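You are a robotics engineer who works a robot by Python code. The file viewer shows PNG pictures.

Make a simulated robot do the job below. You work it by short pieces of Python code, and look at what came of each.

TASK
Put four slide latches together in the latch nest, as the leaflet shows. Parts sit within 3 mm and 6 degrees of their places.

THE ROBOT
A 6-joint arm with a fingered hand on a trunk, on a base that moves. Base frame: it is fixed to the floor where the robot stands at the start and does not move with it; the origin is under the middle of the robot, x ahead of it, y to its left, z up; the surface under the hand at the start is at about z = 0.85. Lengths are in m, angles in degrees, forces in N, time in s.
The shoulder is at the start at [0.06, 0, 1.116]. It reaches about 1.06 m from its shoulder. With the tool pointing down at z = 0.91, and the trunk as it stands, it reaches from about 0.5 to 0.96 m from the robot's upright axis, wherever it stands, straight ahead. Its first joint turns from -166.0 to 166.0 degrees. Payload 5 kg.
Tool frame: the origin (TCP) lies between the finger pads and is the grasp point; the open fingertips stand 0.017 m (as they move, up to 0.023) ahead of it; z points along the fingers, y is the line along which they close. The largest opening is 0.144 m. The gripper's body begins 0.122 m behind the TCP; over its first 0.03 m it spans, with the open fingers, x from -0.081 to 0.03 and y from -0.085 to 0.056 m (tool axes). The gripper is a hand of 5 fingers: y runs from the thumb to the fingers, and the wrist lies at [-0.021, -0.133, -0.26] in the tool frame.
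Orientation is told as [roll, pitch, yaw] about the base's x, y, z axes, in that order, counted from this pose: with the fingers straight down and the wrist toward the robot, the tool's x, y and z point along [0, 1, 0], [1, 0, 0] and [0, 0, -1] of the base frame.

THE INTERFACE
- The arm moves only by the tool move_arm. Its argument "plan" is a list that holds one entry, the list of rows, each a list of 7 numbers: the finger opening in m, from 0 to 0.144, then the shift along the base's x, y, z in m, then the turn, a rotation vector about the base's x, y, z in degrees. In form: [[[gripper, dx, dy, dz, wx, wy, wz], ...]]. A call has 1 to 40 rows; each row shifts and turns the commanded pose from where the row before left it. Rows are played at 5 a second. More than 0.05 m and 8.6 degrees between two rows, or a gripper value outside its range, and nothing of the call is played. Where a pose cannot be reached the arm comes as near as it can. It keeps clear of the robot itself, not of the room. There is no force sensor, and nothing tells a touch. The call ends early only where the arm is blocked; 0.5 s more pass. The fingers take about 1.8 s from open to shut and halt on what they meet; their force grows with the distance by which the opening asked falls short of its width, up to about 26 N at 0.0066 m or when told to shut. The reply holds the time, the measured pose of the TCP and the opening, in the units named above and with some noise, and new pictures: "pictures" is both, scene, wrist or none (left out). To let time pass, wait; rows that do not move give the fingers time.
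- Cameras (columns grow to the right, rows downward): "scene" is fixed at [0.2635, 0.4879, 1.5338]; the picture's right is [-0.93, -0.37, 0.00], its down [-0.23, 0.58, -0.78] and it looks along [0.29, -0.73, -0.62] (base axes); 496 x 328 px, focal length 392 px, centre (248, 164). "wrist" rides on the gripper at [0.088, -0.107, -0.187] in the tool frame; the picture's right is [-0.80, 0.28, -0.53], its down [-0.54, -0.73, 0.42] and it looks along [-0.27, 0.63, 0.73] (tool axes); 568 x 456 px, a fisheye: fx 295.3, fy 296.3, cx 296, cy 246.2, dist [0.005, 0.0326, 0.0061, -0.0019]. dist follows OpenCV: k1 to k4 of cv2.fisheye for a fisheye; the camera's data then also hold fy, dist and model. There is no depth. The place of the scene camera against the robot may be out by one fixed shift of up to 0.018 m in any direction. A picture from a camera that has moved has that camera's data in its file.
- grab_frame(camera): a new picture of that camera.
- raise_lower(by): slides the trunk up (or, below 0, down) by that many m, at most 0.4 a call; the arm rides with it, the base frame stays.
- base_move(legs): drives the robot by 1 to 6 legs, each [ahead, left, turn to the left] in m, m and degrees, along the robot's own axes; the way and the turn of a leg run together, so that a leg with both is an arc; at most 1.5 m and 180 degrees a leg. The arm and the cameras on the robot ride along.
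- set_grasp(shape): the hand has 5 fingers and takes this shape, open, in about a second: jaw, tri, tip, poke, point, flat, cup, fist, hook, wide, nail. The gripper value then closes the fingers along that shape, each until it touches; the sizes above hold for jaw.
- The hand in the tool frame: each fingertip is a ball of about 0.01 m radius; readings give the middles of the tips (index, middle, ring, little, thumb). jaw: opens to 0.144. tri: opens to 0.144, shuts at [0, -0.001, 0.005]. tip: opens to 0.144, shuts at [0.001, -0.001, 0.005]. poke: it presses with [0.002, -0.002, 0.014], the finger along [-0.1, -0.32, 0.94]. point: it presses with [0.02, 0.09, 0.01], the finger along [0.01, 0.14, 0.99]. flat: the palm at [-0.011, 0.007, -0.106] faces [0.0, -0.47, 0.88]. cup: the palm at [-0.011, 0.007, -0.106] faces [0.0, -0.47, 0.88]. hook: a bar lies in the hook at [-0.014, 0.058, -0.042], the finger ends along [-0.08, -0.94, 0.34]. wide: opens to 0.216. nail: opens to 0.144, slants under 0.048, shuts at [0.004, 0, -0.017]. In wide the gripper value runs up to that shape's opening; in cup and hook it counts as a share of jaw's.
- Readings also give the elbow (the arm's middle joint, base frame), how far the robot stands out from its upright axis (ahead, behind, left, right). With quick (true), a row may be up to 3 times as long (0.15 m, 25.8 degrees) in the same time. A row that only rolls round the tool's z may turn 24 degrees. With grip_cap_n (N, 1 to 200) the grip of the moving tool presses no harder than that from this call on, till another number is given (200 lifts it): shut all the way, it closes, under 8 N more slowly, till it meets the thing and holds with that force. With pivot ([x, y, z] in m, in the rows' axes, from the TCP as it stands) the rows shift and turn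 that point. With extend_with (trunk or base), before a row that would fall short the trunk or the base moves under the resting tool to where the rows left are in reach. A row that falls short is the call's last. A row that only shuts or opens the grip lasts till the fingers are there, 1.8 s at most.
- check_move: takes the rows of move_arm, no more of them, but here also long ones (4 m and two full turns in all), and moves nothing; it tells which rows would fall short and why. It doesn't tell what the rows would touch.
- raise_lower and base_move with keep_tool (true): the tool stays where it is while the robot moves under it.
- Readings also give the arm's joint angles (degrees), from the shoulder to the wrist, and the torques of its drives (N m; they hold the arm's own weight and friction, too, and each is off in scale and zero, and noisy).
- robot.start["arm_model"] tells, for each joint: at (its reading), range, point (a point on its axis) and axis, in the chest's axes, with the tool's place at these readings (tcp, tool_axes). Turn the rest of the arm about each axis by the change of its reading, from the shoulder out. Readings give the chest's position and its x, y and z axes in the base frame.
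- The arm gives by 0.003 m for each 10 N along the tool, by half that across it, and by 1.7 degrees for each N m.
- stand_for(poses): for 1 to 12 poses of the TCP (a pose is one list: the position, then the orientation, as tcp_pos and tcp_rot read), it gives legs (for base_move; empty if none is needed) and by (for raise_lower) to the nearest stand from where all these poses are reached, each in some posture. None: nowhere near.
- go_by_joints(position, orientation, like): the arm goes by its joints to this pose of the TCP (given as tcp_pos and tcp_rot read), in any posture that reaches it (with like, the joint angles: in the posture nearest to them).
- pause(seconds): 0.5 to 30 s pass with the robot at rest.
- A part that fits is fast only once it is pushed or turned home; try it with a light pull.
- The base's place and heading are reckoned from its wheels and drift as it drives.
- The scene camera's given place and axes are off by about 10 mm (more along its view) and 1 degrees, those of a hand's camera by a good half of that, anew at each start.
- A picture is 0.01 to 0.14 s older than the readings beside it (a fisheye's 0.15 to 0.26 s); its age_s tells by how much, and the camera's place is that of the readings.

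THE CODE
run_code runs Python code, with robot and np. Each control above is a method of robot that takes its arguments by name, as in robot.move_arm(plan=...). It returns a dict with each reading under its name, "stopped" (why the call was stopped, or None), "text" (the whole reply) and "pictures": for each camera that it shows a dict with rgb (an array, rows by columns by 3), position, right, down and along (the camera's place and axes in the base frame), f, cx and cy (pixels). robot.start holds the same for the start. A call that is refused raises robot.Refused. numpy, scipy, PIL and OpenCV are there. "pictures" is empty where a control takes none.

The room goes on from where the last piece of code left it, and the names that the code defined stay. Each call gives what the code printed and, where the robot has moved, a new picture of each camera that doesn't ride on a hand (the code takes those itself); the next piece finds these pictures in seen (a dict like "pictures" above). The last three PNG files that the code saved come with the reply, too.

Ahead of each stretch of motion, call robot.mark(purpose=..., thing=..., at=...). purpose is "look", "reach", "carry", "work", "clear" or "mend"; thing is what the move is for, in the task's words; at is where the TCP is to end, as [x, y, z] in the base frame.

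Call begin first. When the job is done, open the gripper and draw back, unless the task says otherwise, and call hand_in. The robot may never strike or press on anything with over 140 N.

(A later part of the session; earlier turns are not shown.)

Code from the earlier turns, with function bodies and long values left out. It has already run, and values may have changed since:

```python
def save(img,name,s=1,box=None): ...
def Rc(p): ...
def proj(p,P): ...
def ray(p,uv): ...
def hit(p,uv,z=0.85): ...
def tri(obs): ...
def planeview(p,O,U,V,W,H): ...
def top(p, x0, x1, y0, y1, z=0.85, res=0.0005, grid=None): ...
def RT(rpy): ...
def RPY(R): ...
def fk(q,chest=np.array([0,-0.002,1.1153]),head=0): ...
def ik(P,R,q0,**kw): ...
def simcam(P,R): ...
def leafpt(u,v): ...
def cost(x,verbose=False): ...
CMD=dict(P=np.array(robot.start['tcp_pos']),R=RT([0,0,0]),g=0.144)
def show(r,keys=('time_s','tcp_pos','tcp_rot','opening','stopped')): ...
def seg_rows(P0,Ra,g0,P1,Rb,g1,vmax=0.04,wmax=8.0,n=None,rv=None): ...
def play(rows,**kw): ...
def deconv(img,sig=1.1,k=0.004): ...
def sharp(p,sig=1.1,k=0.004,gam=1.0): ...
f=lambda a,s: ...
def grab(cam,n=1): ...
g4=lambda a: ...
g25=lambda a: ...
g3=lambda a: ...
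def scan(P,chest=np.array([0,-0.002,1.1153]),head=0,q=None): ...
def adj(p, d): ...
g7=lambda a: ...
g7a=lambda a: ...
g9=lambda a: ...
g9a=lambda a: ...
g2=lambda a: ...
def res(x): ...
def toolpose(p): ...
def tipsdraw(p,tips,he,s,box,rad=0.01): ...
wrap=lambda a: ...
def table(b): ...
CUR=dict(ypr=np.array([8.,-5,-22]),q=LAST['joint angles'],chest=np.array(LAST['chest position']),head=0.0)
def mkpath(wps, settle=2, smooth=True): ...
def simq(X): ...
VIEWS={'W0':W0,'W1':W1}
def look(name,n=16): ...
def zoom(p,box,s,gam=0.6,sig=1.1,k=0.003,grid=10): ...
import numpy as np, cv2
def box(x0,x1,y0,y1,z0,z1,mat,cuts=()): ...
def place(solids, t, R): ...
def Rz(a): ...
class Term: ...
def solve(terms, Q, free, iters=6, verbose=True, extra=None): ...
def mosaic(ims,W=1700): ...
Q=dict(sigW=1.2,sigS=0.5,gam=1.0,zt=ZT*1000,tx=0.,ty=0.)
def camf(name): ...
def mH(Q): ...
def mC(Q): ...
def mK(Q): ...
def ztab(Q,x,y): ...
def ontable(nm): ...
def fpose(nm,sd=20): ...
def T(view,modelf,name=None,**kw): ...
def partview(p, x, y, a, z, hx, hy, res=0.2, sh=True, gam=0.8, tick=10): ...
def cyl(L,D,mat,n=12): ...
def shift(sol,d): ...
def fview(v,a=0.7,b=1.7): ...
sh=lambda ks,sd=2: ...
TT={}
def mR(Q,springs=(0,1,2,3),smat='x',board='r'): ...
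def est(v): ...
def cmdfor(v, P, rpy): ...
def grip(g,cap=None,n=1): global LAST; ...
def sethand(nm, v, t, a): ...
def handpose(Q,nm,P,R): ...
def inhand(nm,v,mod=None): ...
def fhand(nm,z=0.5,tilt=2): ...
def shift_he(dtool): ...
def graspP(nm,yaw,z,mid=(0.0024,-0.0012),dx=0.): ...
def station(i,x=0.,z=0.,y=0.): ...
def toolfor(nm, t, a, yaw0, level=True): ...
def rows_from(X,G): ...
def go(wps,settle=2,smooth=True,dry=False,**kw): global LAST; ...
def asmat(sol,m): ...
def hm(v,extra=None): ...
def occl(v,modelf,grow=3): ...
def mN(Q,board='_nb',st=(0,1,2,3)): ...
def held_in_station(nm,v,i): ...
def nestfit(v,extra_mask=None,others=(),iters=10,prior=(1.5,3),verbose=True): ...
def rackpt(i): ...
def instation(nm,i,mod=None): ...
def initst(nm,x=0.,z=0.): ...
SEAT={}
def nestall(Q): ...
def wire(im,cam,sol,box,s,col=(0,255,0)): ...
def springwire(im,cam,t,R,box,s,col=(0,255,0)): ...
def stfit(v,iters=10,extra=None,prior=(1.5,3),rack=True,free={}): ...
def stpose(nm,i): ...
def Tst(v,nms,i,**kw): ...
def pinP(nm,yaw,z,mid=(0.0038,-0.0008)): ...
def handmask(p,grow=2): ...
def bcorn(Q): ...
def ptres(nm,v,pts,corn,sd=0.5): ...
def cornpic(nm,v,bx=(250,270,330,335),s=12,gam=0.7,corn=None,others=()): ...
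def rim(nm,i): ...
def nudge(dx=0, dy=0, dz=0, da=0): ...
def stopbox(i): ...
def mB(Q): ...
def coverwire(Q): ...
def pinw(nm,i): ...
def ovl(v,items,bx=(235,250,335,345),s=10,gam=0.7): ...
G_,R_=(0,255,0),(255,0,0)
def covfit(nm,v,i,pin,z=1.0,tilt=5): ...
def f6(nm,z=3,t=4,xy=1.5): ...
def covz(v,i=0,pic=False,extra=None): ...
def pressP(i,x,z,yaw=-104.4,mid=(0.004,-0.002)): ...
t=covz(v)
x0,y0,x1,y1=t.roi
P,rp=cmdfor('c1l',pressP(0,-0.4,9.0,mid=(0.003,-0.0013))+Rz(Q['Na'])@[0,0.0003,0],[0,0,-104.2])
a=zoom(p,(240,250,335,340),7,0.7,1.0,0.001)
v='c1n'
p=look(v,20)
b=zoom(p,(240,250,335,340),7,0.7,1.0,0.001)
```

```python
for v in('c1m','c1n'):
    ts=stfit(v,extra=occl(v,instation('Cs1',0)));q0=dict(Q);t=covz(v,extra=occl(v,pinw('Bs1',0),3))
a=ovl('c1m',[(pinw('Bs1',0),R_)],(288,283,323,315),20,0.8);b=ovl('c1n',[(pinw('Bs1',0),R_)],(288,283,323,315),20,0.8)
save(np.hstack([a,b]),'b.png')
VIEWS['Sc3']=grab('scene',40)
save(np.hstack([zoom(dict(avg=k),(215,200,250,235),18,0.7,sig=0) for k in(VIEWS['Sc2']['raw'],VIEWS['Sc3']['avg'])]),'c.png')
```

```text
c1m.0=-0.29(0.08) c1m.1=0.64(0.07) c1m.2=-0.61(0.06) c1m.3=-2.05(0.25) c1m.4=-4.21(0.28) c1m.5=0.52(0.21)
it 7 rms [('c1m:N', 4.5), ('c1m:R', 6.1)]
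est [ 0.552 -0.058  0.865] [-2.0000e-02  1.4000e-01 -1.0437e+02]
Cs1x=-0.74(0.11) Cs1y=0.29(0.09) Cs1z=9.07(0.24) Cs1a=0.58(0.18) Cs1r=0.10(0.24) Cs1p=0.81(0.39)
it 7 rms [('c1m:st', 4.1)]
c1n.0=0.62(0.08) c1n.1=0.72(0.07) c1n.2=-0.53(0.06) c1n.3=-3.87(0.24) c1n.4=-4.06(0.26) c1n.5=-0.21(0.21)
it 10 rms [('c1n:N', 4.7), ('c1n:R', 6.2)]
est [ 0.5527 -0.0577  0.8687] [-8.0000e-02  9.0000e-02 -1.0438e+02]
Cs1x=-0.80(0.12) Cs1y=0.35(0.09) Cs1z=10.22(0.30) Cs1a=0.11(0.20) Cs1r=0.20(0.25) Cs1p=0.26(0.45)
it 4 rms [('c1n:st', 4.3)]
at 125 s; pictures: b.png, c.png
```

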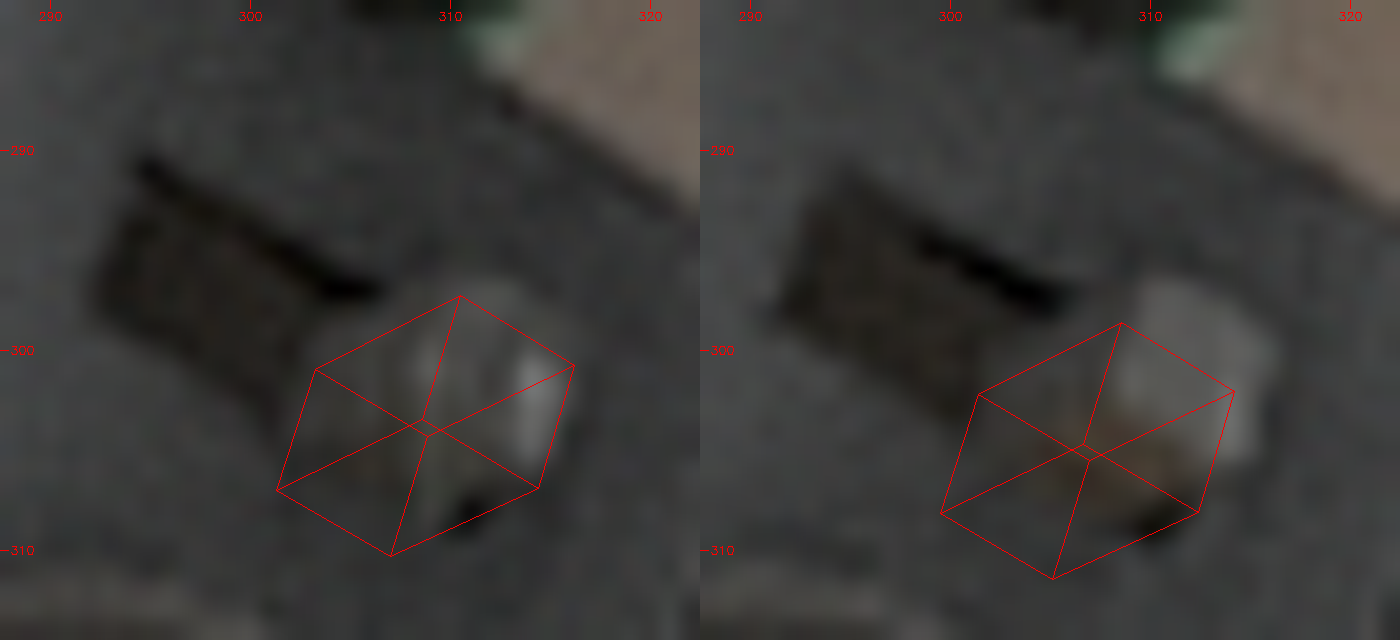

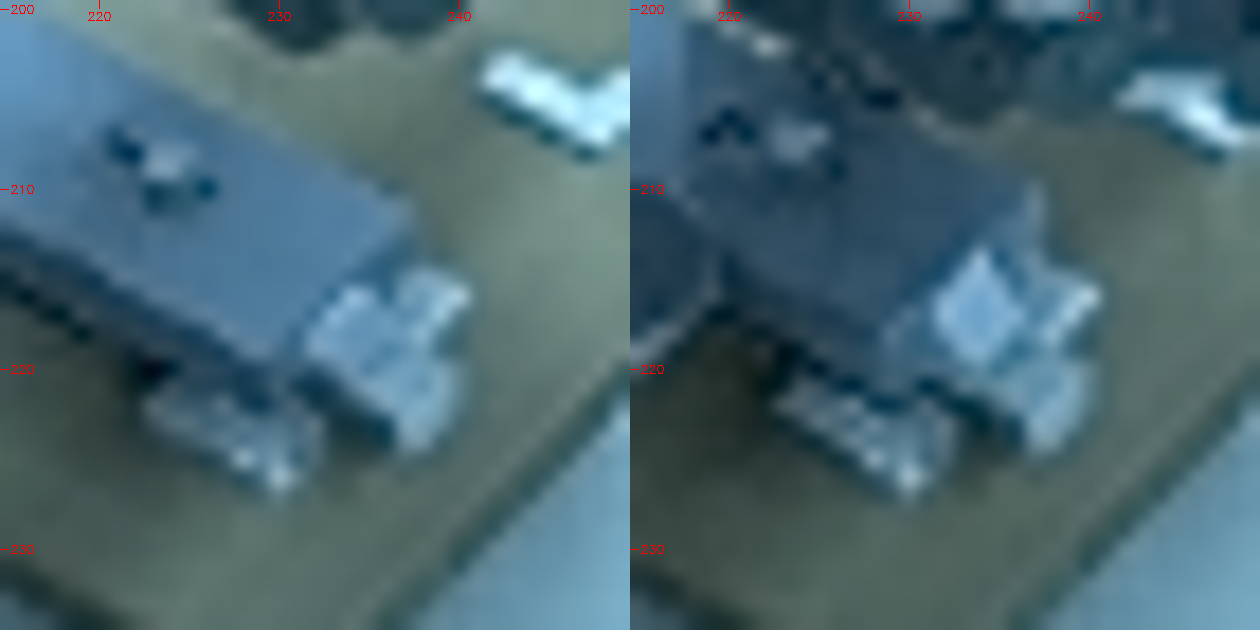

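```python
go([(nudge(0,0,-4.3)[0],CUR['ypr'],None,0.0025)],settle=0,smooth=False)
robot.mark(purpose='clear',thing='cover',at=[float(x) for x in nudge(0,0,30)[0]])
grip(0.042,None,1)
go([(nudge(0,0,14)[0],CUR['ypr'],None,0.007),(nudge(0,4,36)[0],CUR['ypr'],None,0.014)],settle=3)
v='c1o';p=look(v,30);camf(v);Q['Cs1z']=8.;ts=stfit(v,extra=occl(v,instation('Cs1',0)));t=covz(v)
save(ovl(v,[(pinw('Bs1',0),R_),(instation('Cs1',0,coverwire),G_)],(220,260,330,350),10,0.8),'a.png')
yaw=Q['K2a']-90;P=graspP('K2',yaw,0.872,(0.0035,-0.0012));print(P,yaw)
robot.mark(purpose='reach',thing='knob',at=[float(P[0]),float(P[1]),0.845])
go([((0.51,-0.22,0.925),(0,0,-90),0.030,0.04),(P+[0.005,0.02,0.02],(0,0,yaw),None,0.04),(P,(0,0,yaw),None,0.012)],settle=3)
v='k2a';p=look(v,30);camf(v)
ts=[T(v,ontable(nm),nm,margin=4) for nm in('K2','H1','B2','K1','H3')];solve(ts,Q,fview(v,1.5,3),iters=12);print(est(v)[0],RPY(est(v)[1]))
save(mosaic([ts[0].pic(8),zoom(p,(245,270,325,335),12,0.9,1.0,0.001)],1500),'b.png')
```

```text
t 125.4 cmd [ 0.5543 -0.0592  0.8636] tcp [0.5531, -0.0595, 0.8633] [0.1, 0.4, -104.3] open 0.025 tips [0.0034, 0.0212, -0.0163] [0.0028, -0.0275, -0.0176] tq [-0.83, -25.76, -0.62, -15.59, -1.81, 0.47, -0.33] None
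t 126.9 tcp [0.5534, -0.0598, 0.8628] [0.0, 0.4, -104.3] open 0.0409 tips [0.0021, 0.0307, -0.017] [0.0019, -0.0326, -0.0175] tq [-1.59, -26.25, -0.66, -15.91, -1.69, 0.91, -0.55]
t 128.8 cmd [ 0.5534 -0.0631  0.8996] tcp [0.552, -0.0629, 0.9003] [0.0, 0.4, -104.3] open 0.0409 tips [0.0021, 0.0307, -0.017] [0.0019, -0.0326, -0.0175] tq [-1.48, -25.2, -0.38, -16.39, -1.76, 0.71, -0.54] None
c1o tool by camera [ 0.5531 -0.061   0.9019] [ 8.0000e-02  4.7000e-01 -1.0436e+02]
c1o.0=-0.59(0.10) c1o.1=0.39(0.09) c1o.2=0.84(0.06) c1o.3=-3.09(0.27) c1o.4=-5.49(0.32) c1o.5=0.96(0.21)
it 10 rms [('c1o:N', 5.1), ('c1o:R', 5.5)]
est [ 0.5522 -0.0619  0.9017] [  -0.13    0.17 -104.36]
Cs1x=-0.69(0.12) Cs1y=0.34(0.09) Cs1z=8.28(0.23) Cs1a=0.28(0.18) Cs1r=0.11(0.26) Cs1p=0.92(0.42)
it 10 rms [('c1o:st', 4.3)]
[ 0.42148735 -0.51084834  0.872     ] -60.228020974454665
t 133.9 cmd [ 0.4215 -0.5108  0.872 ] tcp [0.4217, -0.5112, 0.8726] [-0.2, 0.0, -60.2] open 0.0313 tips [0.0026, 0.0259, -0.0165] [0.0034, -0.0267, -0.0175] tq [-1.21, -27.06, 0.37, -19.76, -0.05, -1.46, -0.44] None
k2a tool by camera [ 0.419  -0.5096  0.8742] [-2.300e-01  1.000e-02 -6.022e+01]
k2a.0=0.76(0.14) k2a.1=-0.33(0.13) k2a.2=-0.55(0.11) k2a.3=-0.61(0.40) k2a.4=-1.67(0.44) k2a.5=-0.56(0.27)
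it 10 rms [('k2a:K2', 4.5), ('k2a:H1', 4.9), ('k2a:B2', 6.0), ('k2a:K1', 5.3), ('k2a:H3', 3.9)]
[ 0.41873692 -0.51016299  0.87541798] [ -0.26969627  -0.08243588 -60.26687105]
at 134 s; pictures: scene, a.png, b.png
```

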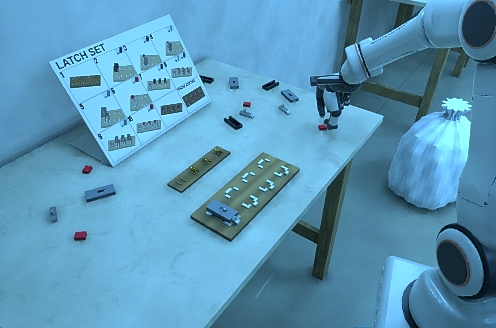

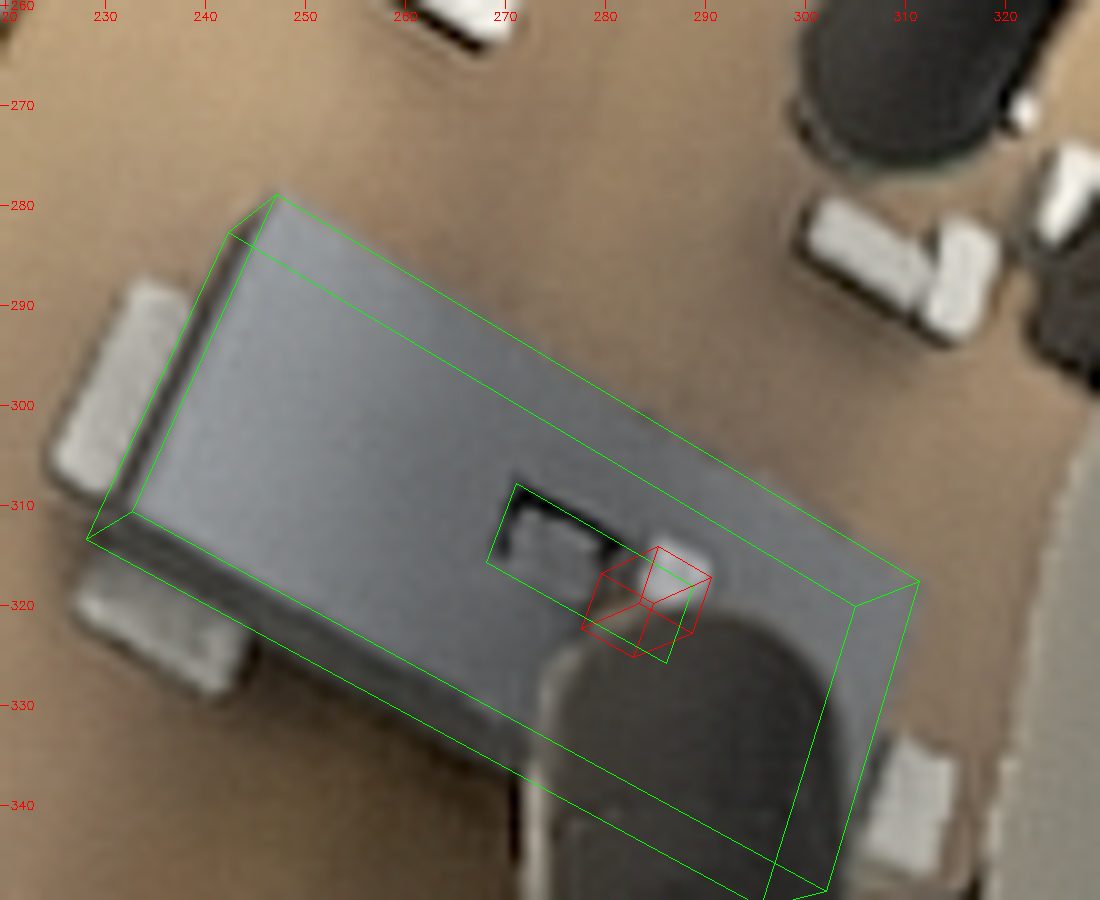

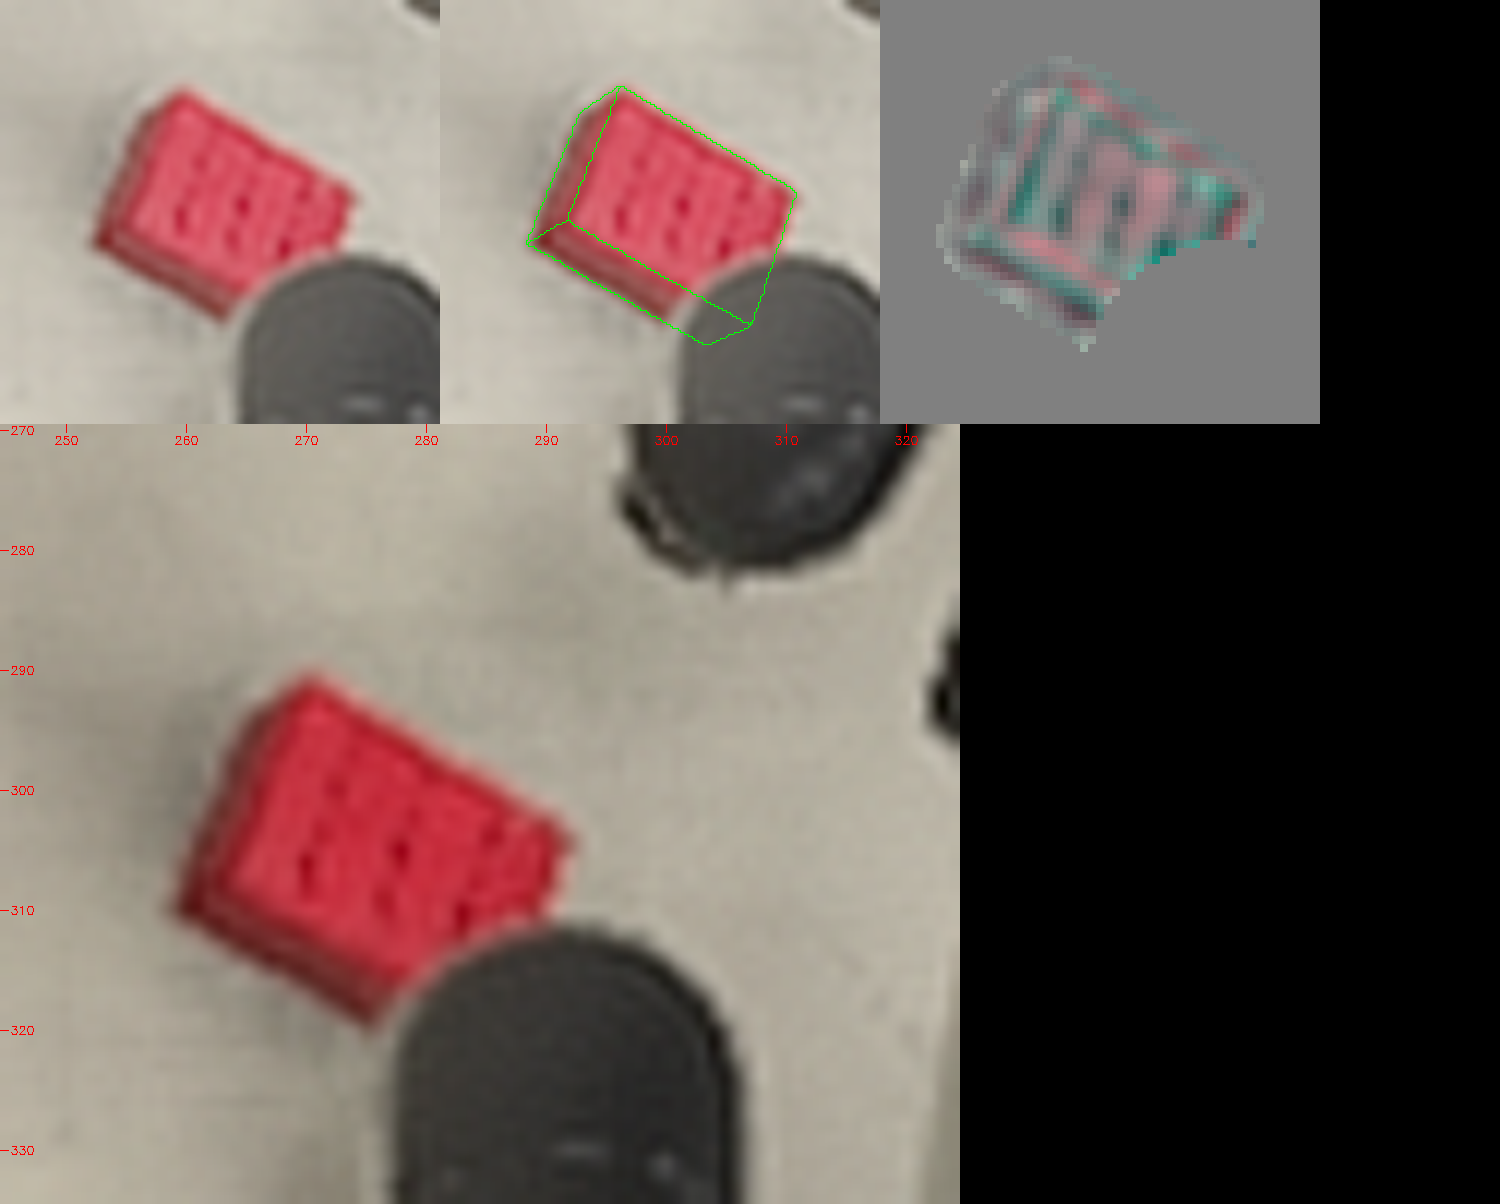

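```python
q=dict(Q);solve([ts[0],TT['b3a','K2']],Q,{**fpose('K2',1),**sh('kL kW kH',.5)},iters=8)
yaw=Q['K2a']-90;P,rp=cmdfor('k2a',graspP('K2',yaw,0.8459,(0.0038,-0.0013)),[0,0,yaw]);print(P,rp)
go([(P+[0,0,0.010],rp,None,0.009),(P,rp,None,0.005)],settle=2)
v='k2b';p=look(v,16);camf(v)
ts=[T(v,ontable(nm),nm,margin=4) for nm in('K2','H1','B2','K1','H3')];solve(ts,Q,fview(v,1.5,3),iters=12);print(est(v)[0],RPY(est(v)[1]))
sethand('K2',v,[Q['K2x'],Q['K2y'],Q['zt']],Q['K2a']+180);print({k:round(Q['K2h'+k],2) for k in 'xyzrpa'})
```

```text
K2x=423.81(0.06) K2y=-507.71(0.09) K2a=29.80(0.31) kL=23.05(0.13) kW=16.90(0.11) kH=10.05(0.15)
it 5 rms [('k2a:K2', 3.9), ('b3a:K2', 4.0)]
[ 0.42391238 -0.5114091   0.84248202] [  0.26969627   0.08243588 -60.16600258]
t 136.0 cmd [ 0.4239 -0.5114  0.8425] tcp [0.4219, -0.5103, 0.8441] [0.4, -0.1, -60.3] open 0.0304 tips [0.0026, 0.0257, -0.0158] [0.0034, -0.0267, -0.0175] tq [-1.44, -26.11, -0.88, -17.33, 0.06, -1.13, -0.49] None
k2b tool by camera [ 0.4235 -0.5111  0.8448] [  0.45  -0.   -60.35]
k2b.0=0.28(0.13) k2b.1=1.84(0.12) k2b.2=-2.66(0.11) k2b.3=-2.48(0.39) k2b.4=-2.45(0.41) k2b.5=0.40(0.28)
it 12 rms [('k2b:K2', 4.0), ('k2b:H1', 4.7), ('k2b:B2', 6.1), ('k2b:K1', 5.3), ('k2b:H3', 3.7)]
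[ 0.42180457 -0.50948618  0.84660298] [  0.37250226  -0.18787305 -60.31457193]
{'x': -0.54, 'y': 2.65, 'z': 3.38, 'r': -0.19, 'p': -0.37, 'a': -89.89}
at 136 s; pictures: scene
```

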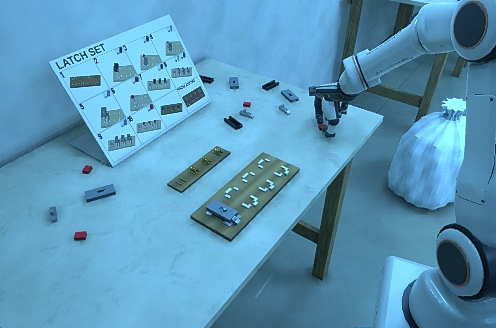

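```python
r=play([[CMD['g'],0,0,0.0015,0,0,0],[0.0,0,0,0,0,0,0]],grip_cap_n=10);LAST=r;print(r['tcp_pos'],r['opening'],r['fingertips'][0],r['fingertips'][4],r['joint torques'])
robot.mark(purpose='carry',thing='knob',at=[0.544,-0.055,0.875])
go([(CMD['P']+[0,0,0.016],CUR['ypr'],None,0.008),(CMD['P']+[0.003,0.01,0.04],CUR['ypr']+[0,0,-4],None,0.016)],settle=2)
v='k2c';p=look(v,30);camf(v)
Q['K2hz']=4.0
th=T(v,inhand('K2',v),'K2h',margin=3);solve([th],Q,fhand('K2',0.7,3),iters=15)
save(mosaic([th.pic(9),zoom(p,(265,270,325,325),14,0.9,1.0,0.001)],1500),'a.png')
```

```text
[0.422, -0.5099, 0.8445] 0.0121 [0.005, 0.0147, -0.0156] [0.0027, -0.019, -0.0179] [-1.2, -28.42, -0.46, -18.57, -0.05, -1.35, -0.51]
t 139.4 cmd [ 0.4269 -0.5014  0.884 ] tcp [0.4246, -0.5006, 0.8845] [0.3, 0.0, -64.4] open 0.0116 tips [0.0042, 0.0154, -0.0153] [0.0022, -0.0198, -0.0179] tq [-0.92, -26.14, -0.5, -19.97, -0.03, -1.38, -0.53] None
k2c tool by camera [ 0.4255 -0.4999  0.885 ] [ 3.100e-01  4.000e-02 -6.433e+01]
K2hx=-1.96(0.29) K2hy=2.76(0.25) K2hz=3.60(0.41) K2ha=-88.01(0.63) K2hr=-0.47(1.48) K2hp=-0.08(1.12)
it 10 rms [('k2c:K2h', 6.3)]
at 139 s; pictures: scene, a.png
```

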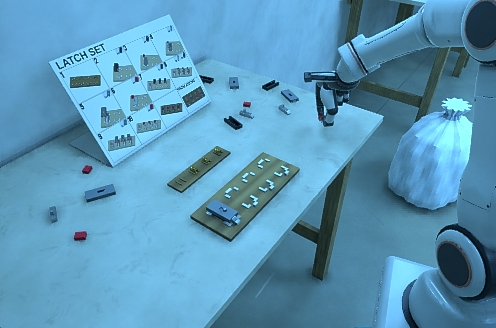

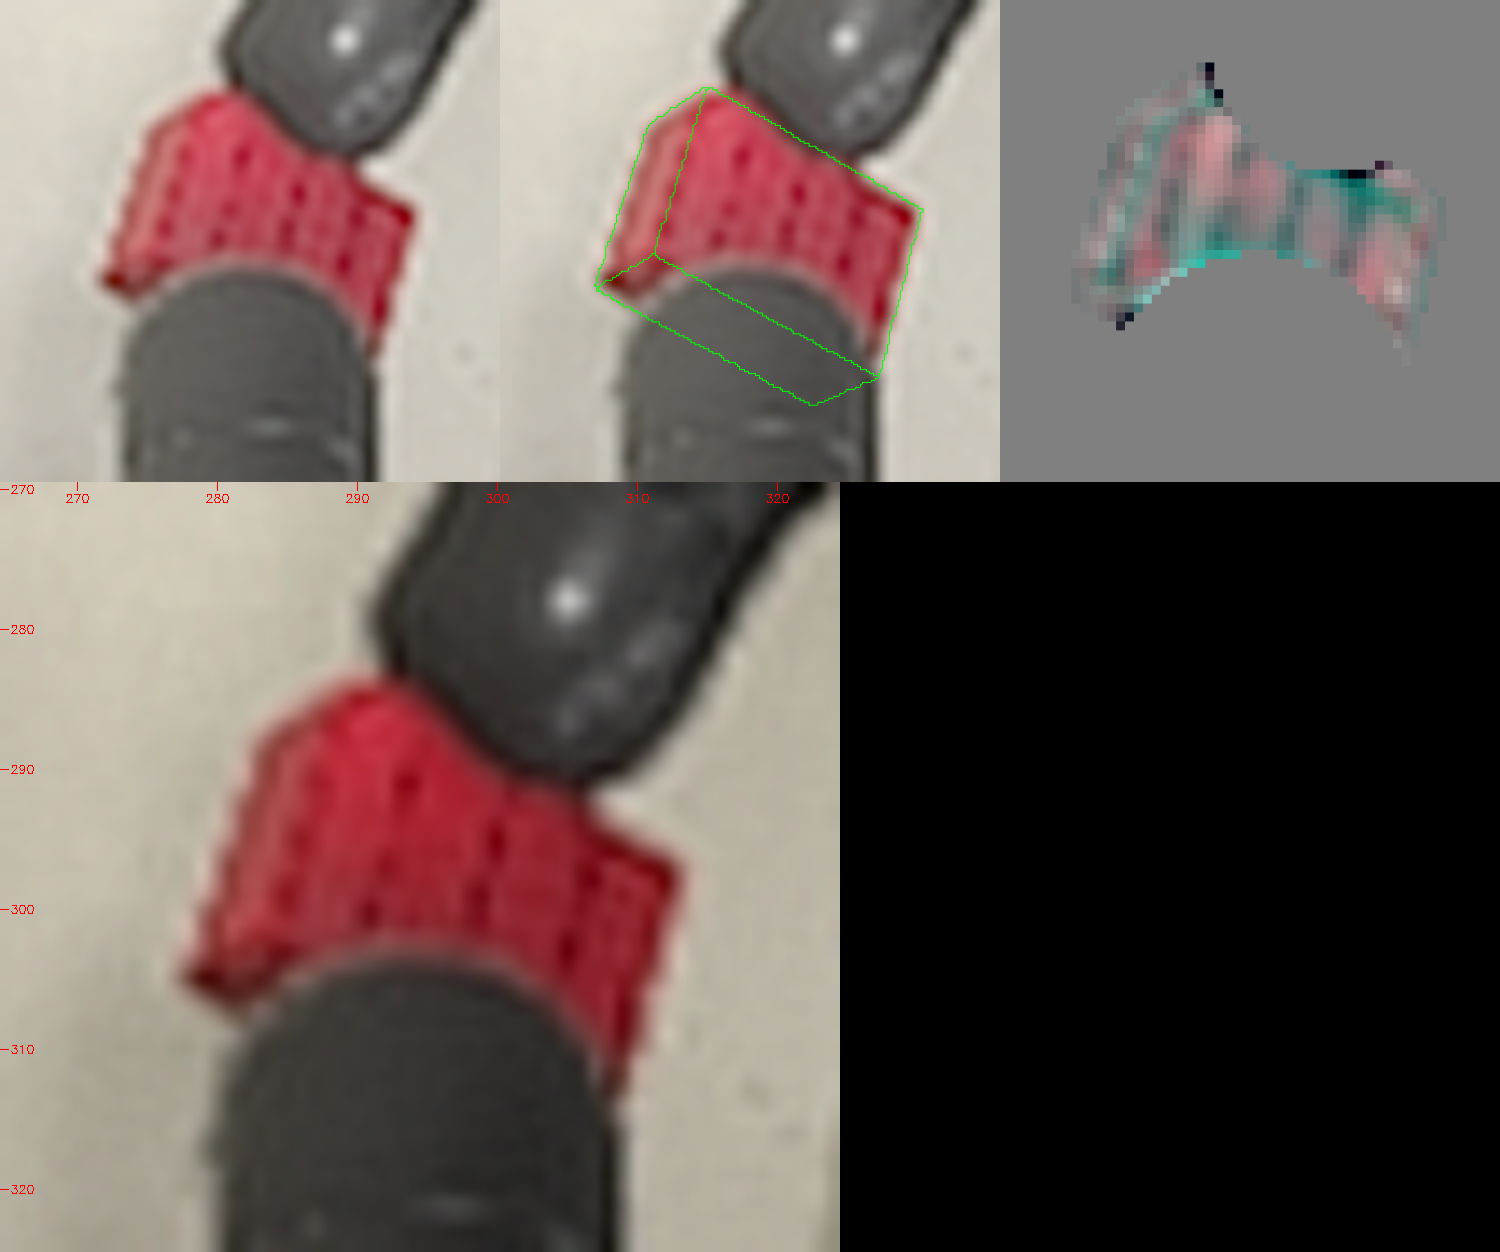

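```python
def pintop(v,uv0):
    # centre of the bright pin top
    p=VIEWS[v];im=deconv(p['avg'],1.0,0.003).astype(float).mean(2);u,w=np.round(uv0).astype(int);a=im[w-7:w+8,u-7:u+8]
    lo=np.median(a);hi=np.percentile(a,93);wgt=np.clip((a-lo)/(hi-lo)*2-0.6,0,1);n,lab=cv2.connectedComponents((wgt>0).astype(np.uint8));wgt*=lab==lab[7,7]
    yy,xx=np.mgrid[-7:8,-7:8];return np.array([u+(wgt*xx).sum()/wgt.sum(),w+(wgt*yy).sum()/wgt.sum()]),wgt.sum()
def tost(X,i): return Rz(Q['Na']).T@(X-station(i))*1e3
for v,uv in[('c1h',(285.3,296.5)),('c1l',(290.3,297.3)),('c1o',(287,317))]:
    c,ar=pintop(v,uv);print(v,c.round(2),ar.round(1),[tost(hit(camf(v)(Q),c,station(0,0,z)[2]),0).round(2) for z in(24,25,26)])
for z in(24,25,26):print('b3i',tost(hit(camf('b3i')(Q),np.array([265.0,283.0]),station(0,0,z)[2]),0).round(2),'scene',tost(hit(camf('S0')(Q),np.array([223.8,208.4]),station(0,0,z)[2]),0).round(2))
P,rp=toolfor('K2',station(0,x=8.3,y=0.3,z=30),Q['Na'],-104,False);P+=np.array([0.0012,-0.0012,-0.0015]);print(P,rp)
go([(P+[-0.02,-0.06,0.022],rp+[0,0,6],None,0.04),(P+[0,0,0.01],rp,None,0.03),(P,rp,None,0.008)],settle=3)
SEAT['Cs1']=0
v='k2d';p=look(v,30);camf(v)
ts=stfit(v,extra=occl(v,inhand('K2',v)),free={'Cs1x':(.3,None,.5),'Cs1y':(.3,None,.5)})
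th2=T(v,inhand('K2',v),'K2h',margin=2);solve([th2],Q,fhand('K2',0.3,2),iters=10);held_in_station('K2',v,0)
save(ovl(v,[(inhand('K2',v),G_),(pinw('Bs1',0),R_)],(250,265,330,335),13,0.8),'a.png')
```

```text
c1h [285.32 296.68] 30.4 [array([ 9.38,  1.14, 24.  ]), array([ 8.97,  0.56, 25.  ]), array([ 8.55, -0.03, 26.  ])]
c1l [290.78 297.23] 30.6 [array([ 8.57,  0.93, 24.  ]), array([ 8.14,  0.33, 25.  ]), array([ 7.71, -0.27, 26.  ])]
c1o [287.03 316.86] 30.3 [array([ 8.21,  1.55, 24.  ]), array([ 7.77,  1.04, 25.  ]), array([ 7.32,  0.53, 26.  ])]
b3i [ 8.17  1.   24.  ] scene [ 6.29  1.06 24.  ]
b3i [ 8.05  0.34 25.  ] scene [ 6.92  0.33 25.  ]
b3i [ 7.93 -0.31 26.  ] scene [ 7.55 -0.41 26.  ]
[ 0.54580827 -0.05730349  0.88591564] [   0.           0.        -106.3764777]
t 144.2 cmd [ 0.5458 -0.0573  0.8859] tcp [0.5452, -0.0571, 0.8869] [-0.1, 0.3, -106.4] open 0.0115 tips [0.0042, 0.0154, -0.0153] [0.0022, -0.0198, -0.0179] tq [-1.29, -25.83, -0.75, -16.23, -1.71, 0.77, -0.49] None
k2d tool by camera [ 0.5459 -0.0577  0.8875] [-4.0000e-02  2.7000e-01 -1.0642e+02]
k2d.0=0.36(0.08) k2d.1=2.32(0.07) k2d.2=-2.14(0.06) k2d.3=-2.90(0.24) k2d.4=-4.24(0.26) k2d.5=1.06(0.20) Cs1x=-0.68(0.06) Cs1y=0.37(0.06)
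it 10 rms [('k2d:N', 5.3), ('k2d:R', 5.8)]
est [ 0.545  -0.0553  0.889 ] [-2.1000e-01  2.0000e-02 -1.0639e+02]
K2hx=-1.90(0.32) K2hy=3.36(0.24) K2hz=3.52(0.29) K2ha=-87.67(0.93) K2hr=-0.86(1.68) K2hp=2.05(1.03)
it 5 rms [('k2d:K2h', 4.3)]
part in station 1 xyz [ 7.47 -0.53 31.45] rpy [-0.9   1.85  0.32]
at 144 s; pictures: scene, a.png
```

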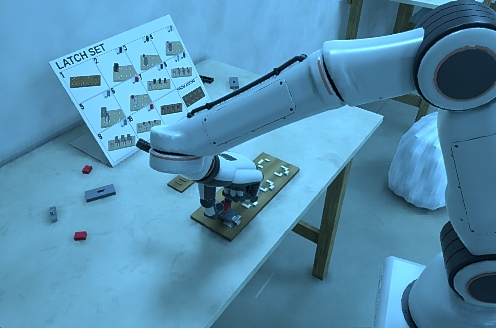

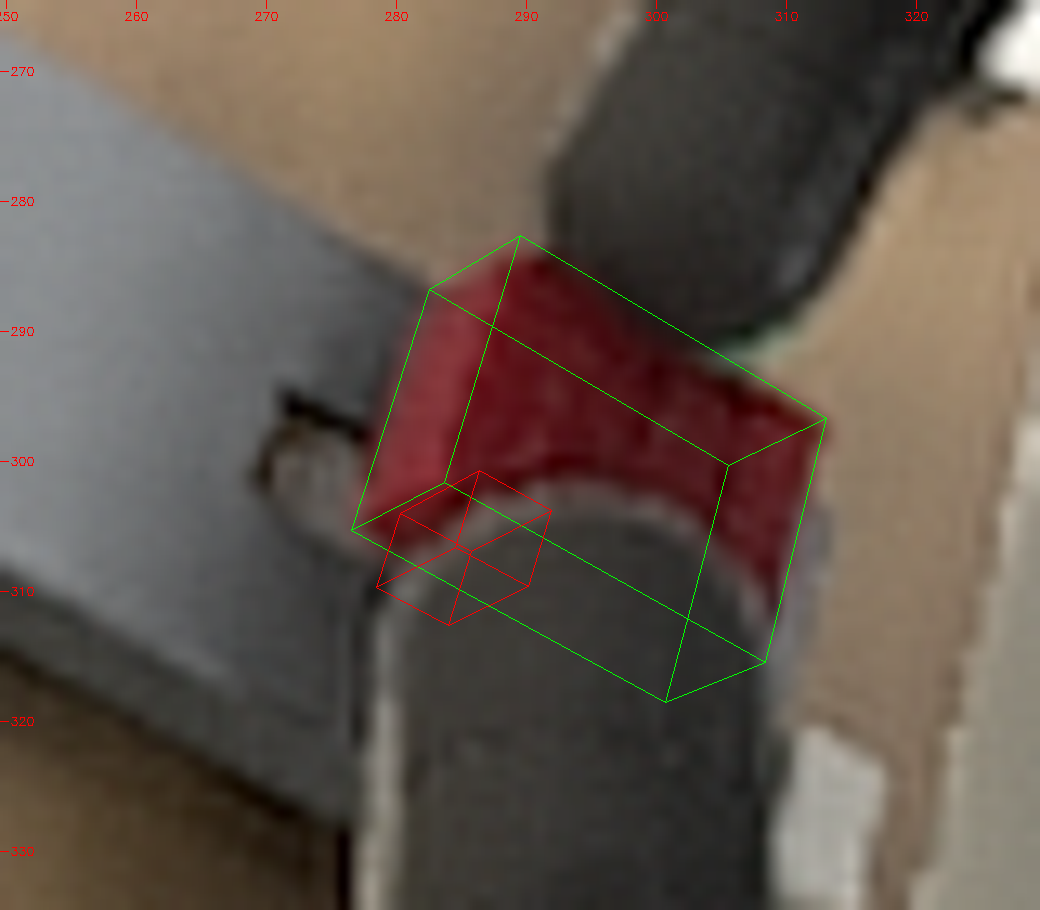

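```python
F=fhand('K2',0.3,1.2);F['K2hz']=(.3,3.8,.3);F['K2hp']=(.7,0,1.2);F['K2hr']=(1.5,0,1.2);solve([th,th2],Q,F,iters=10)
P,rp=toolfor('K2',station(0,x=7.7,y=0.4,z=27),Q['Na']+0.3,-104,False);P,rp=cmdfor('k2d',P,rp)
go([(P,rp,None,0.003)],settle=3,smooth=False)
v='k2e';p=look(v,24);camf(v)
ts=stfit(v,extra=occl(v,inhand('K2',v)));held_in_station('K2',v,0)
save(ovl(v,[(inhand('K2',v),G_),(pinw('Bs1',0),R_)],(250,265,330,335),13,0.8),'a.png')
```

```text
K2hx=-2.04(0.21) K2hy=2.94(0.16) K2hz=3.69(0.26) K2ha=-88.04(0.51) K2hr=-0.46(0.93) K2hp=0.62(0.74)
it 6 rms [('k2c:K2h', 6.3), ('k2d:K2h', 4.6)]
t 145.3 cmd [ 0.5457 -0.0584  0.8813] tcp [0.5441, -0.0577, 0.883] [0.1, -0.2, -106.4] open 0.0115 tips [0.0042, 0.0154, -0.0153] [0.0022, -0.0198, -0.0179] tq [-1.06, -25.12, -0.42, -15.97, -1.71, 0.85, -0.55] None
k2e tool by camera [ 0.5457 -0.0576  0.8822] [   0.3    -0.17 -106.52]
k2e.0=0.30(0.07) k2e.1=0.53(0.07) k2e.2=-0.84(0.06) k2e.3=-3.76(0.24) k2e.4=-4.78(0.25) k2e.5=2.44(0.19)
it 6 rms [('k2e:N', 5.0), ('k2e:R', 6.0)]
est [ 0.5448 -0.0576  0.8836] [ 7.0000e-02 -4.6000e-01 -1.0642e+02]
part in station 1 xyz [ 7.58  1.57 26.25] rpy [-0.    0.68 -0.07]
at 145 s; pictures: scene, a.png
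```

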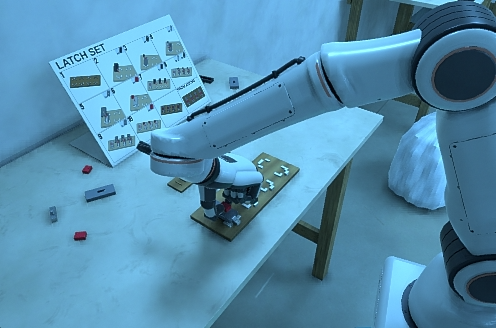

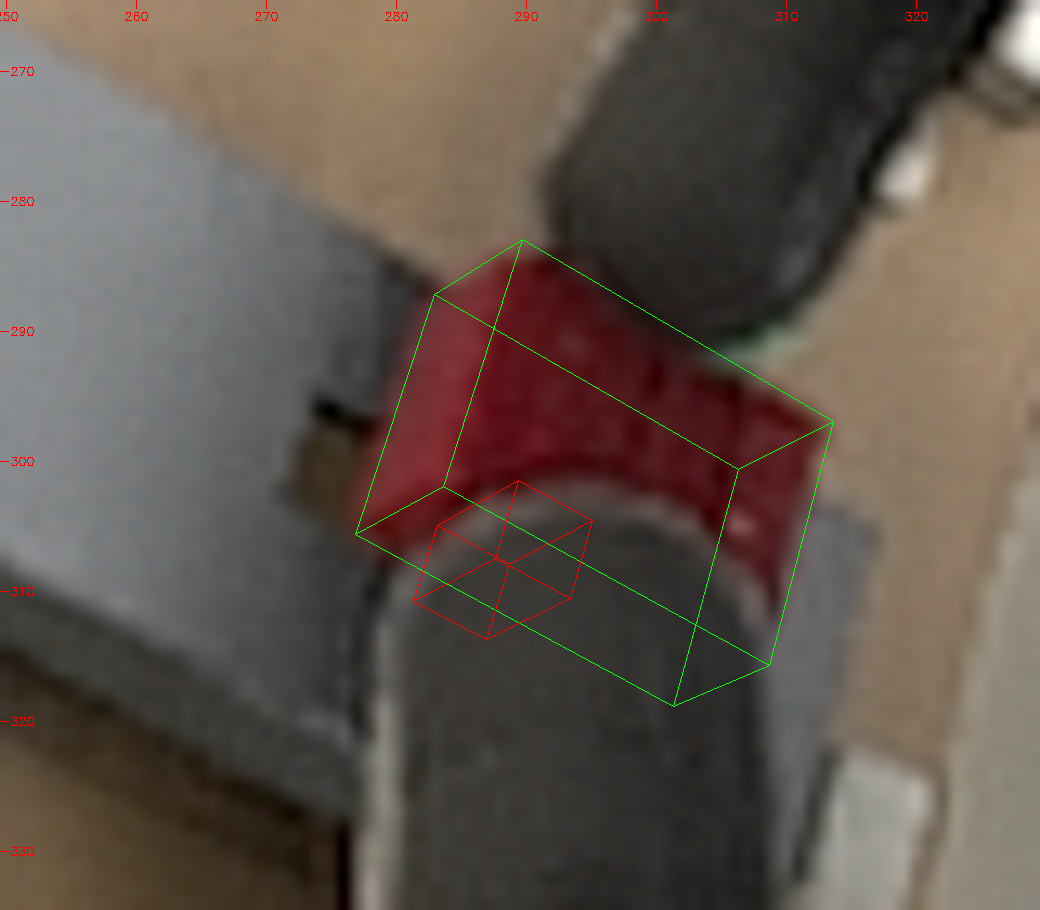

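```python
go([(nudge(0.1,-1.15,0)[0],CUR['ypr'],None,0.003),(nudge(0.1,-1.15,-3)[0],CUR['ypr'],None,0.0015)],settle=3,smooth=False)
v='k2f';p=look(v,24);camf(v)
ts=stfit(v,extra=occl(v,inhand('K2',v)));held_in_station('K2',v,0)
save(ovl(v,[(inhand('K2',v),G_),(pinw('Bs1',0),R_)],(250,265,330,335),13,0.8),'a.png')
```

```text
t 146.6 cmd [ 0.5459 -0.0573  0.8783] tcp [0.5441, -0.0571, 0.8786] [0.1, -0.2, -106.4] open 0.0116 tips [0.0042, 0.0154, -0.0153] [0.0022, -0.0198, -0.0179] tq [-1.28, -25.03, -0.38, -16.42, -1.73, 0.85, -0.46] None
k2f tool by camera [ 0.5456 -0.0571  0.8793] [   0.15   -0.22 -106.4 ]
k2f.0=0.68(0.07) k2f.1=1.08(0.07) k2f.2=-0.30(0.06) k2f.3=-2.92(0.23) k2f.4=-3.86(0.25) k2f.5=-0.05(0.19)
it 10 rms [('k2f:N', 5.2), ('k2f:R', 6.1)]
est [ 0.5443 -0.0567  0.88  ] [ 4.0000e-02 -4.7000e-01 -1.0641e+02]
part in station 1 xyz [ 8.29  0.9  22.7 ] rpy [ 0.01  0.64 -0.06]
at 147 s; pictures: scene, a.png
```

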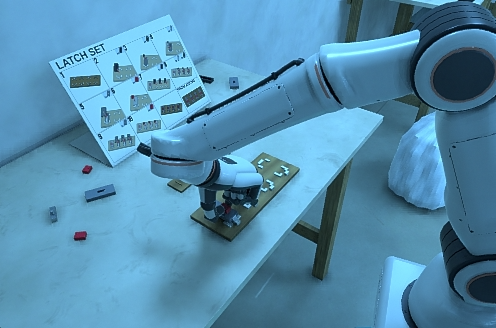

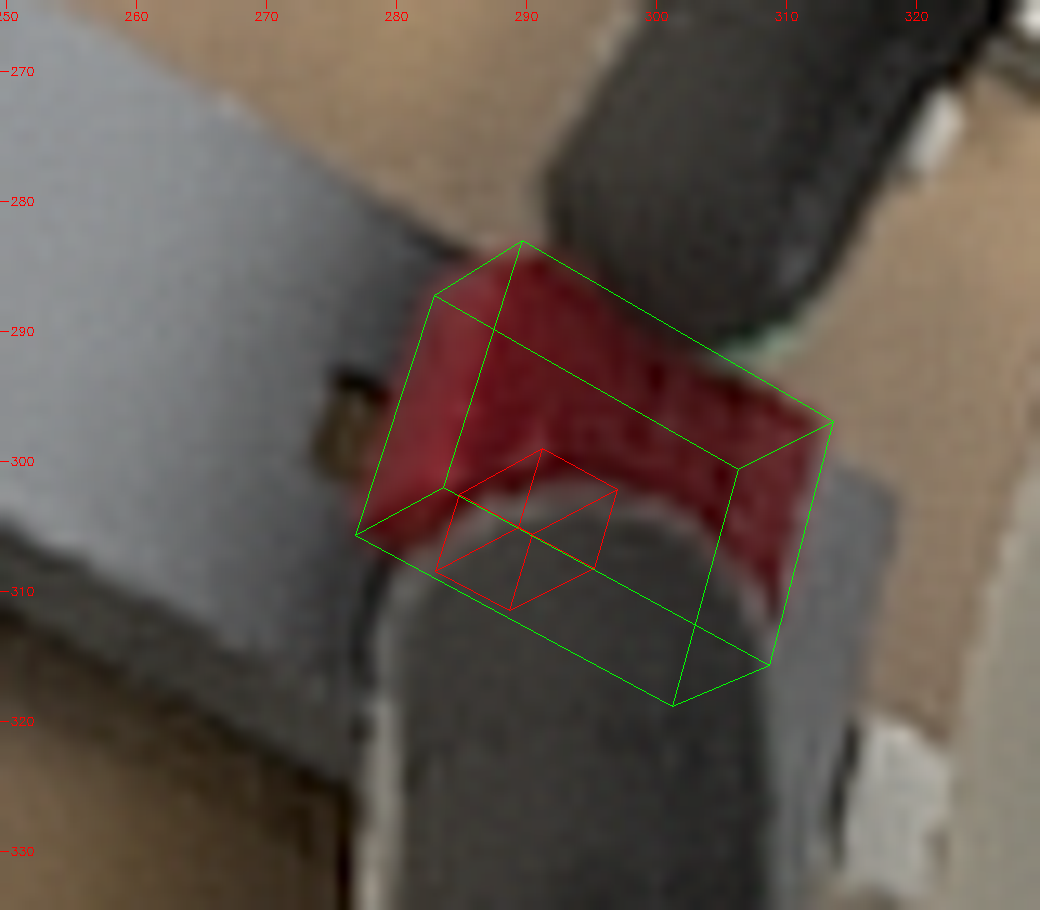

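```python
robot.mark(purpose='work',thing='knob',at=[float(x) for x in nudge(0,0,-4)[0]])
go([(nudge(-0.4,-0.4,-6)[0],CUR['ypr'],None,0.002)],settle=3,smooth=False)
v='k2g';p=look(v,24);camf(v)
ts=stfit(v,extra=occl(v,inhand('K2',v)));held_in_station('K2',v,0)
save(ovl(v,[(inhand('K2',v),G_),(pinw('Bs1',0),R_)],(250,265,330,335),13,0.8),'a.png')
```

```text
t 148.1 cmd [ 0.5464 -0.057   0.8723] tcp [0.5446, -0.0581, 0.8737] [0.3, -0.2, -106.4] open 0.0127 tips [0.0042, 0.0154, -0.0153] [0.0022, -0.0198, -0.0179] tq [-1.27, -23.51, -0.99, -14.32, -1.08, 0.7, -0.46] None
k2g tool by camera [ 0.5447 -0.056   0.8758] [   0.33   -0.13 -106.43]
k2g.0=-0.51(0.07) k2g.1=-0.17(0.07) k2g.2=-0.33(0.06) k2g.3=-3.04(0.23) k2g.4=-4.35(0.24) k2g.5=0.28(0.19)
it 10 rms [('k2g:N', 4.9), ('k2g:R', 6.1)]
est [ 0.5447 -0.0566  0.8766] [   0.19   -0.4  -106.44]
part in station 1 xyz [ 7.94  0.68 19.28] rpy [-0.05  0.8  -0.08]
at 148 s; pictures: scene, a.png
```

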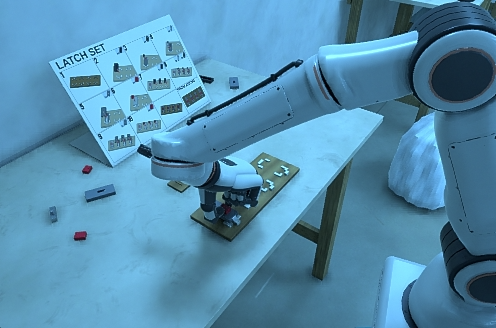

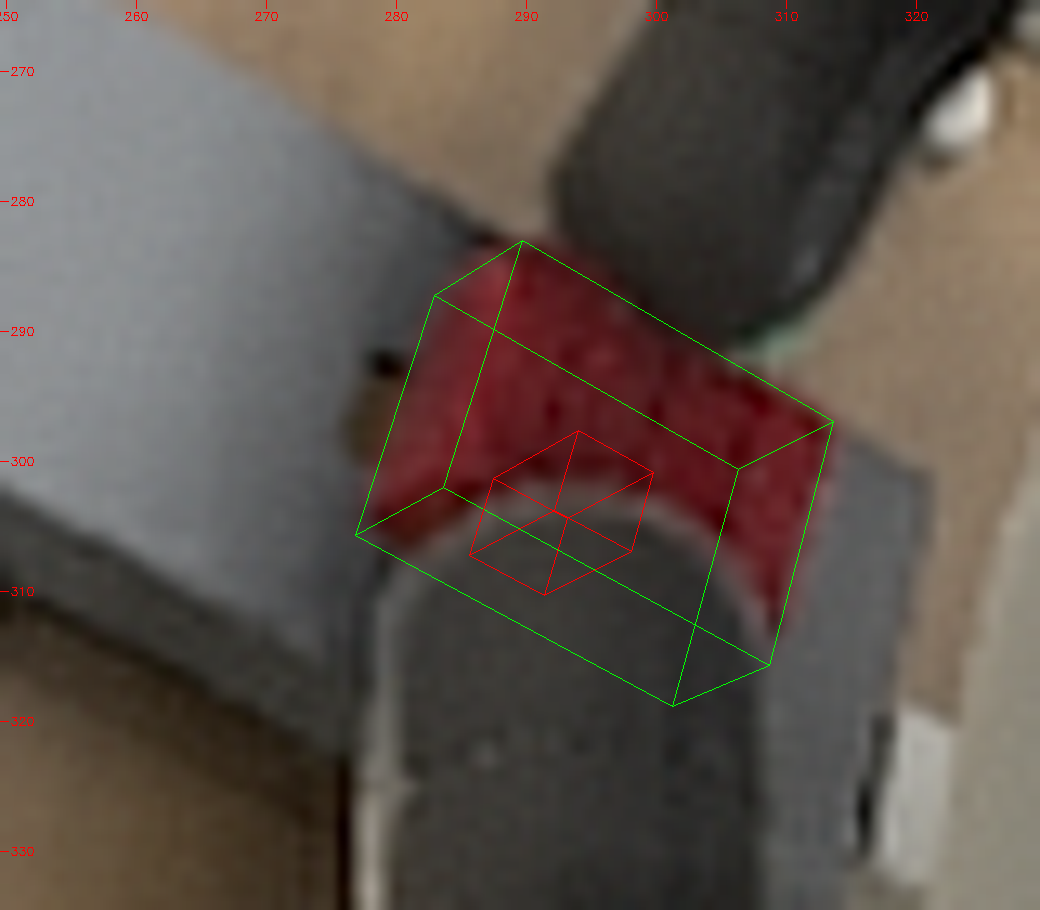

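```python
go([(nudge(0,0,2.0)[0],CUR['ypr'],None,0.003)],settle=0,smooth=False)
grip(0.024,None,1)
go([(nudge(0,0,15)[0],CUR['ypr'],None,0.006)],settle=3)
v='k2h';p=look(v,24);camf(v);initst('Ks1',7.9,19.8);Q['Ks1y']=0.6
ts=stfit(v,extra=occl(v,instation('Ks1',0)))
def knobfit(v,i):
    n='%d'%(i+1);t=T(v,lambda Q:instation('Ks'+n,i)(Q)+asmat(instation('Cs'+n,i,lambda Q:coverwire(Q)[:1])(Q),'_c'),'k',margin=3)
    solve([t],Q,{'Ks'+n+'x':(.3,None,1),'Ks'+n+'y':(.3,Q['Cs'+n+'y'],.3),'Ks'+n+'z':(.3,None,2),'Ks'+n+'a':(1.5,None,4),'Ks'+n+'p':(1.5,0,1.5)},iters=10);return t
t=knobfit(v,0);save(mosaic([t.pic(9)],1500),'a.png')
```

```text
t 148.6 cmd [ 0.5464 -0.057   0.8743] tcp [0.5447, -0.0579, 0.8742] [0.2, -0.2, -106.4] open 0.0127 tips [0.0042, 0.0154, -0.0153] [0.0022, -0.0198, -0.0179] tq [-1.14, -24.91, -0.29, -15.35, -1.53, 0.84, -0.57] None
t 150.1 tcp [0.5447, -0.0572, 0.8735] [0.1, -0.2, -106.4] open 0.0251 tips [0.0042, 0.0213, -0.0158] [0.0029, -0.0247, -0.0181] tq [-0.97, -25.44, -0.18, -15.54, -1.64, 0.89, -0.55]
t 151.8 cmd [ 0.5464 -0.057   0.8893] tcp [0.5455, -0.0554, 0.8894] [0.2, -0.2, -106.4] open 0.0247 tips [0.0034, 0.0227, -0.0153] [0.0029, -0.0247, -0.0181] tq [-0.77, -24.94, -0.46, -16.43, -1.63, 0.78, -0.53] None
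k2h tool by camera [ 0.5463 -0.0562  0.8897] [   0.27   -0.14 -106.35]
k2h.0=0.15(0.08) k2h.1=0.79(0.07) k2h.2=-0.37(0.06) k2h.3=-2.74(0.23) k2h.4=-5.66(0.26) k2h.5=-0.09(0.19)
it 7 rms [('k2h:N', 5.4), ('k2h:R', 5.8)]
est [ 0.5451 -0.056   0.8906] [ 8.0000e-02 -4.4000e-01 -1.0641e+02]
Ks1x=7.85(0.32) Ks1y=0.46(0.28) Ks1z=20.64(0.48) Ks1a=-1.21(1.28) Ks1p=0.90(1.26)
it 4 rms [('k2h:k', 3.8)]
at 152 s; pictures: scene, a.png
```

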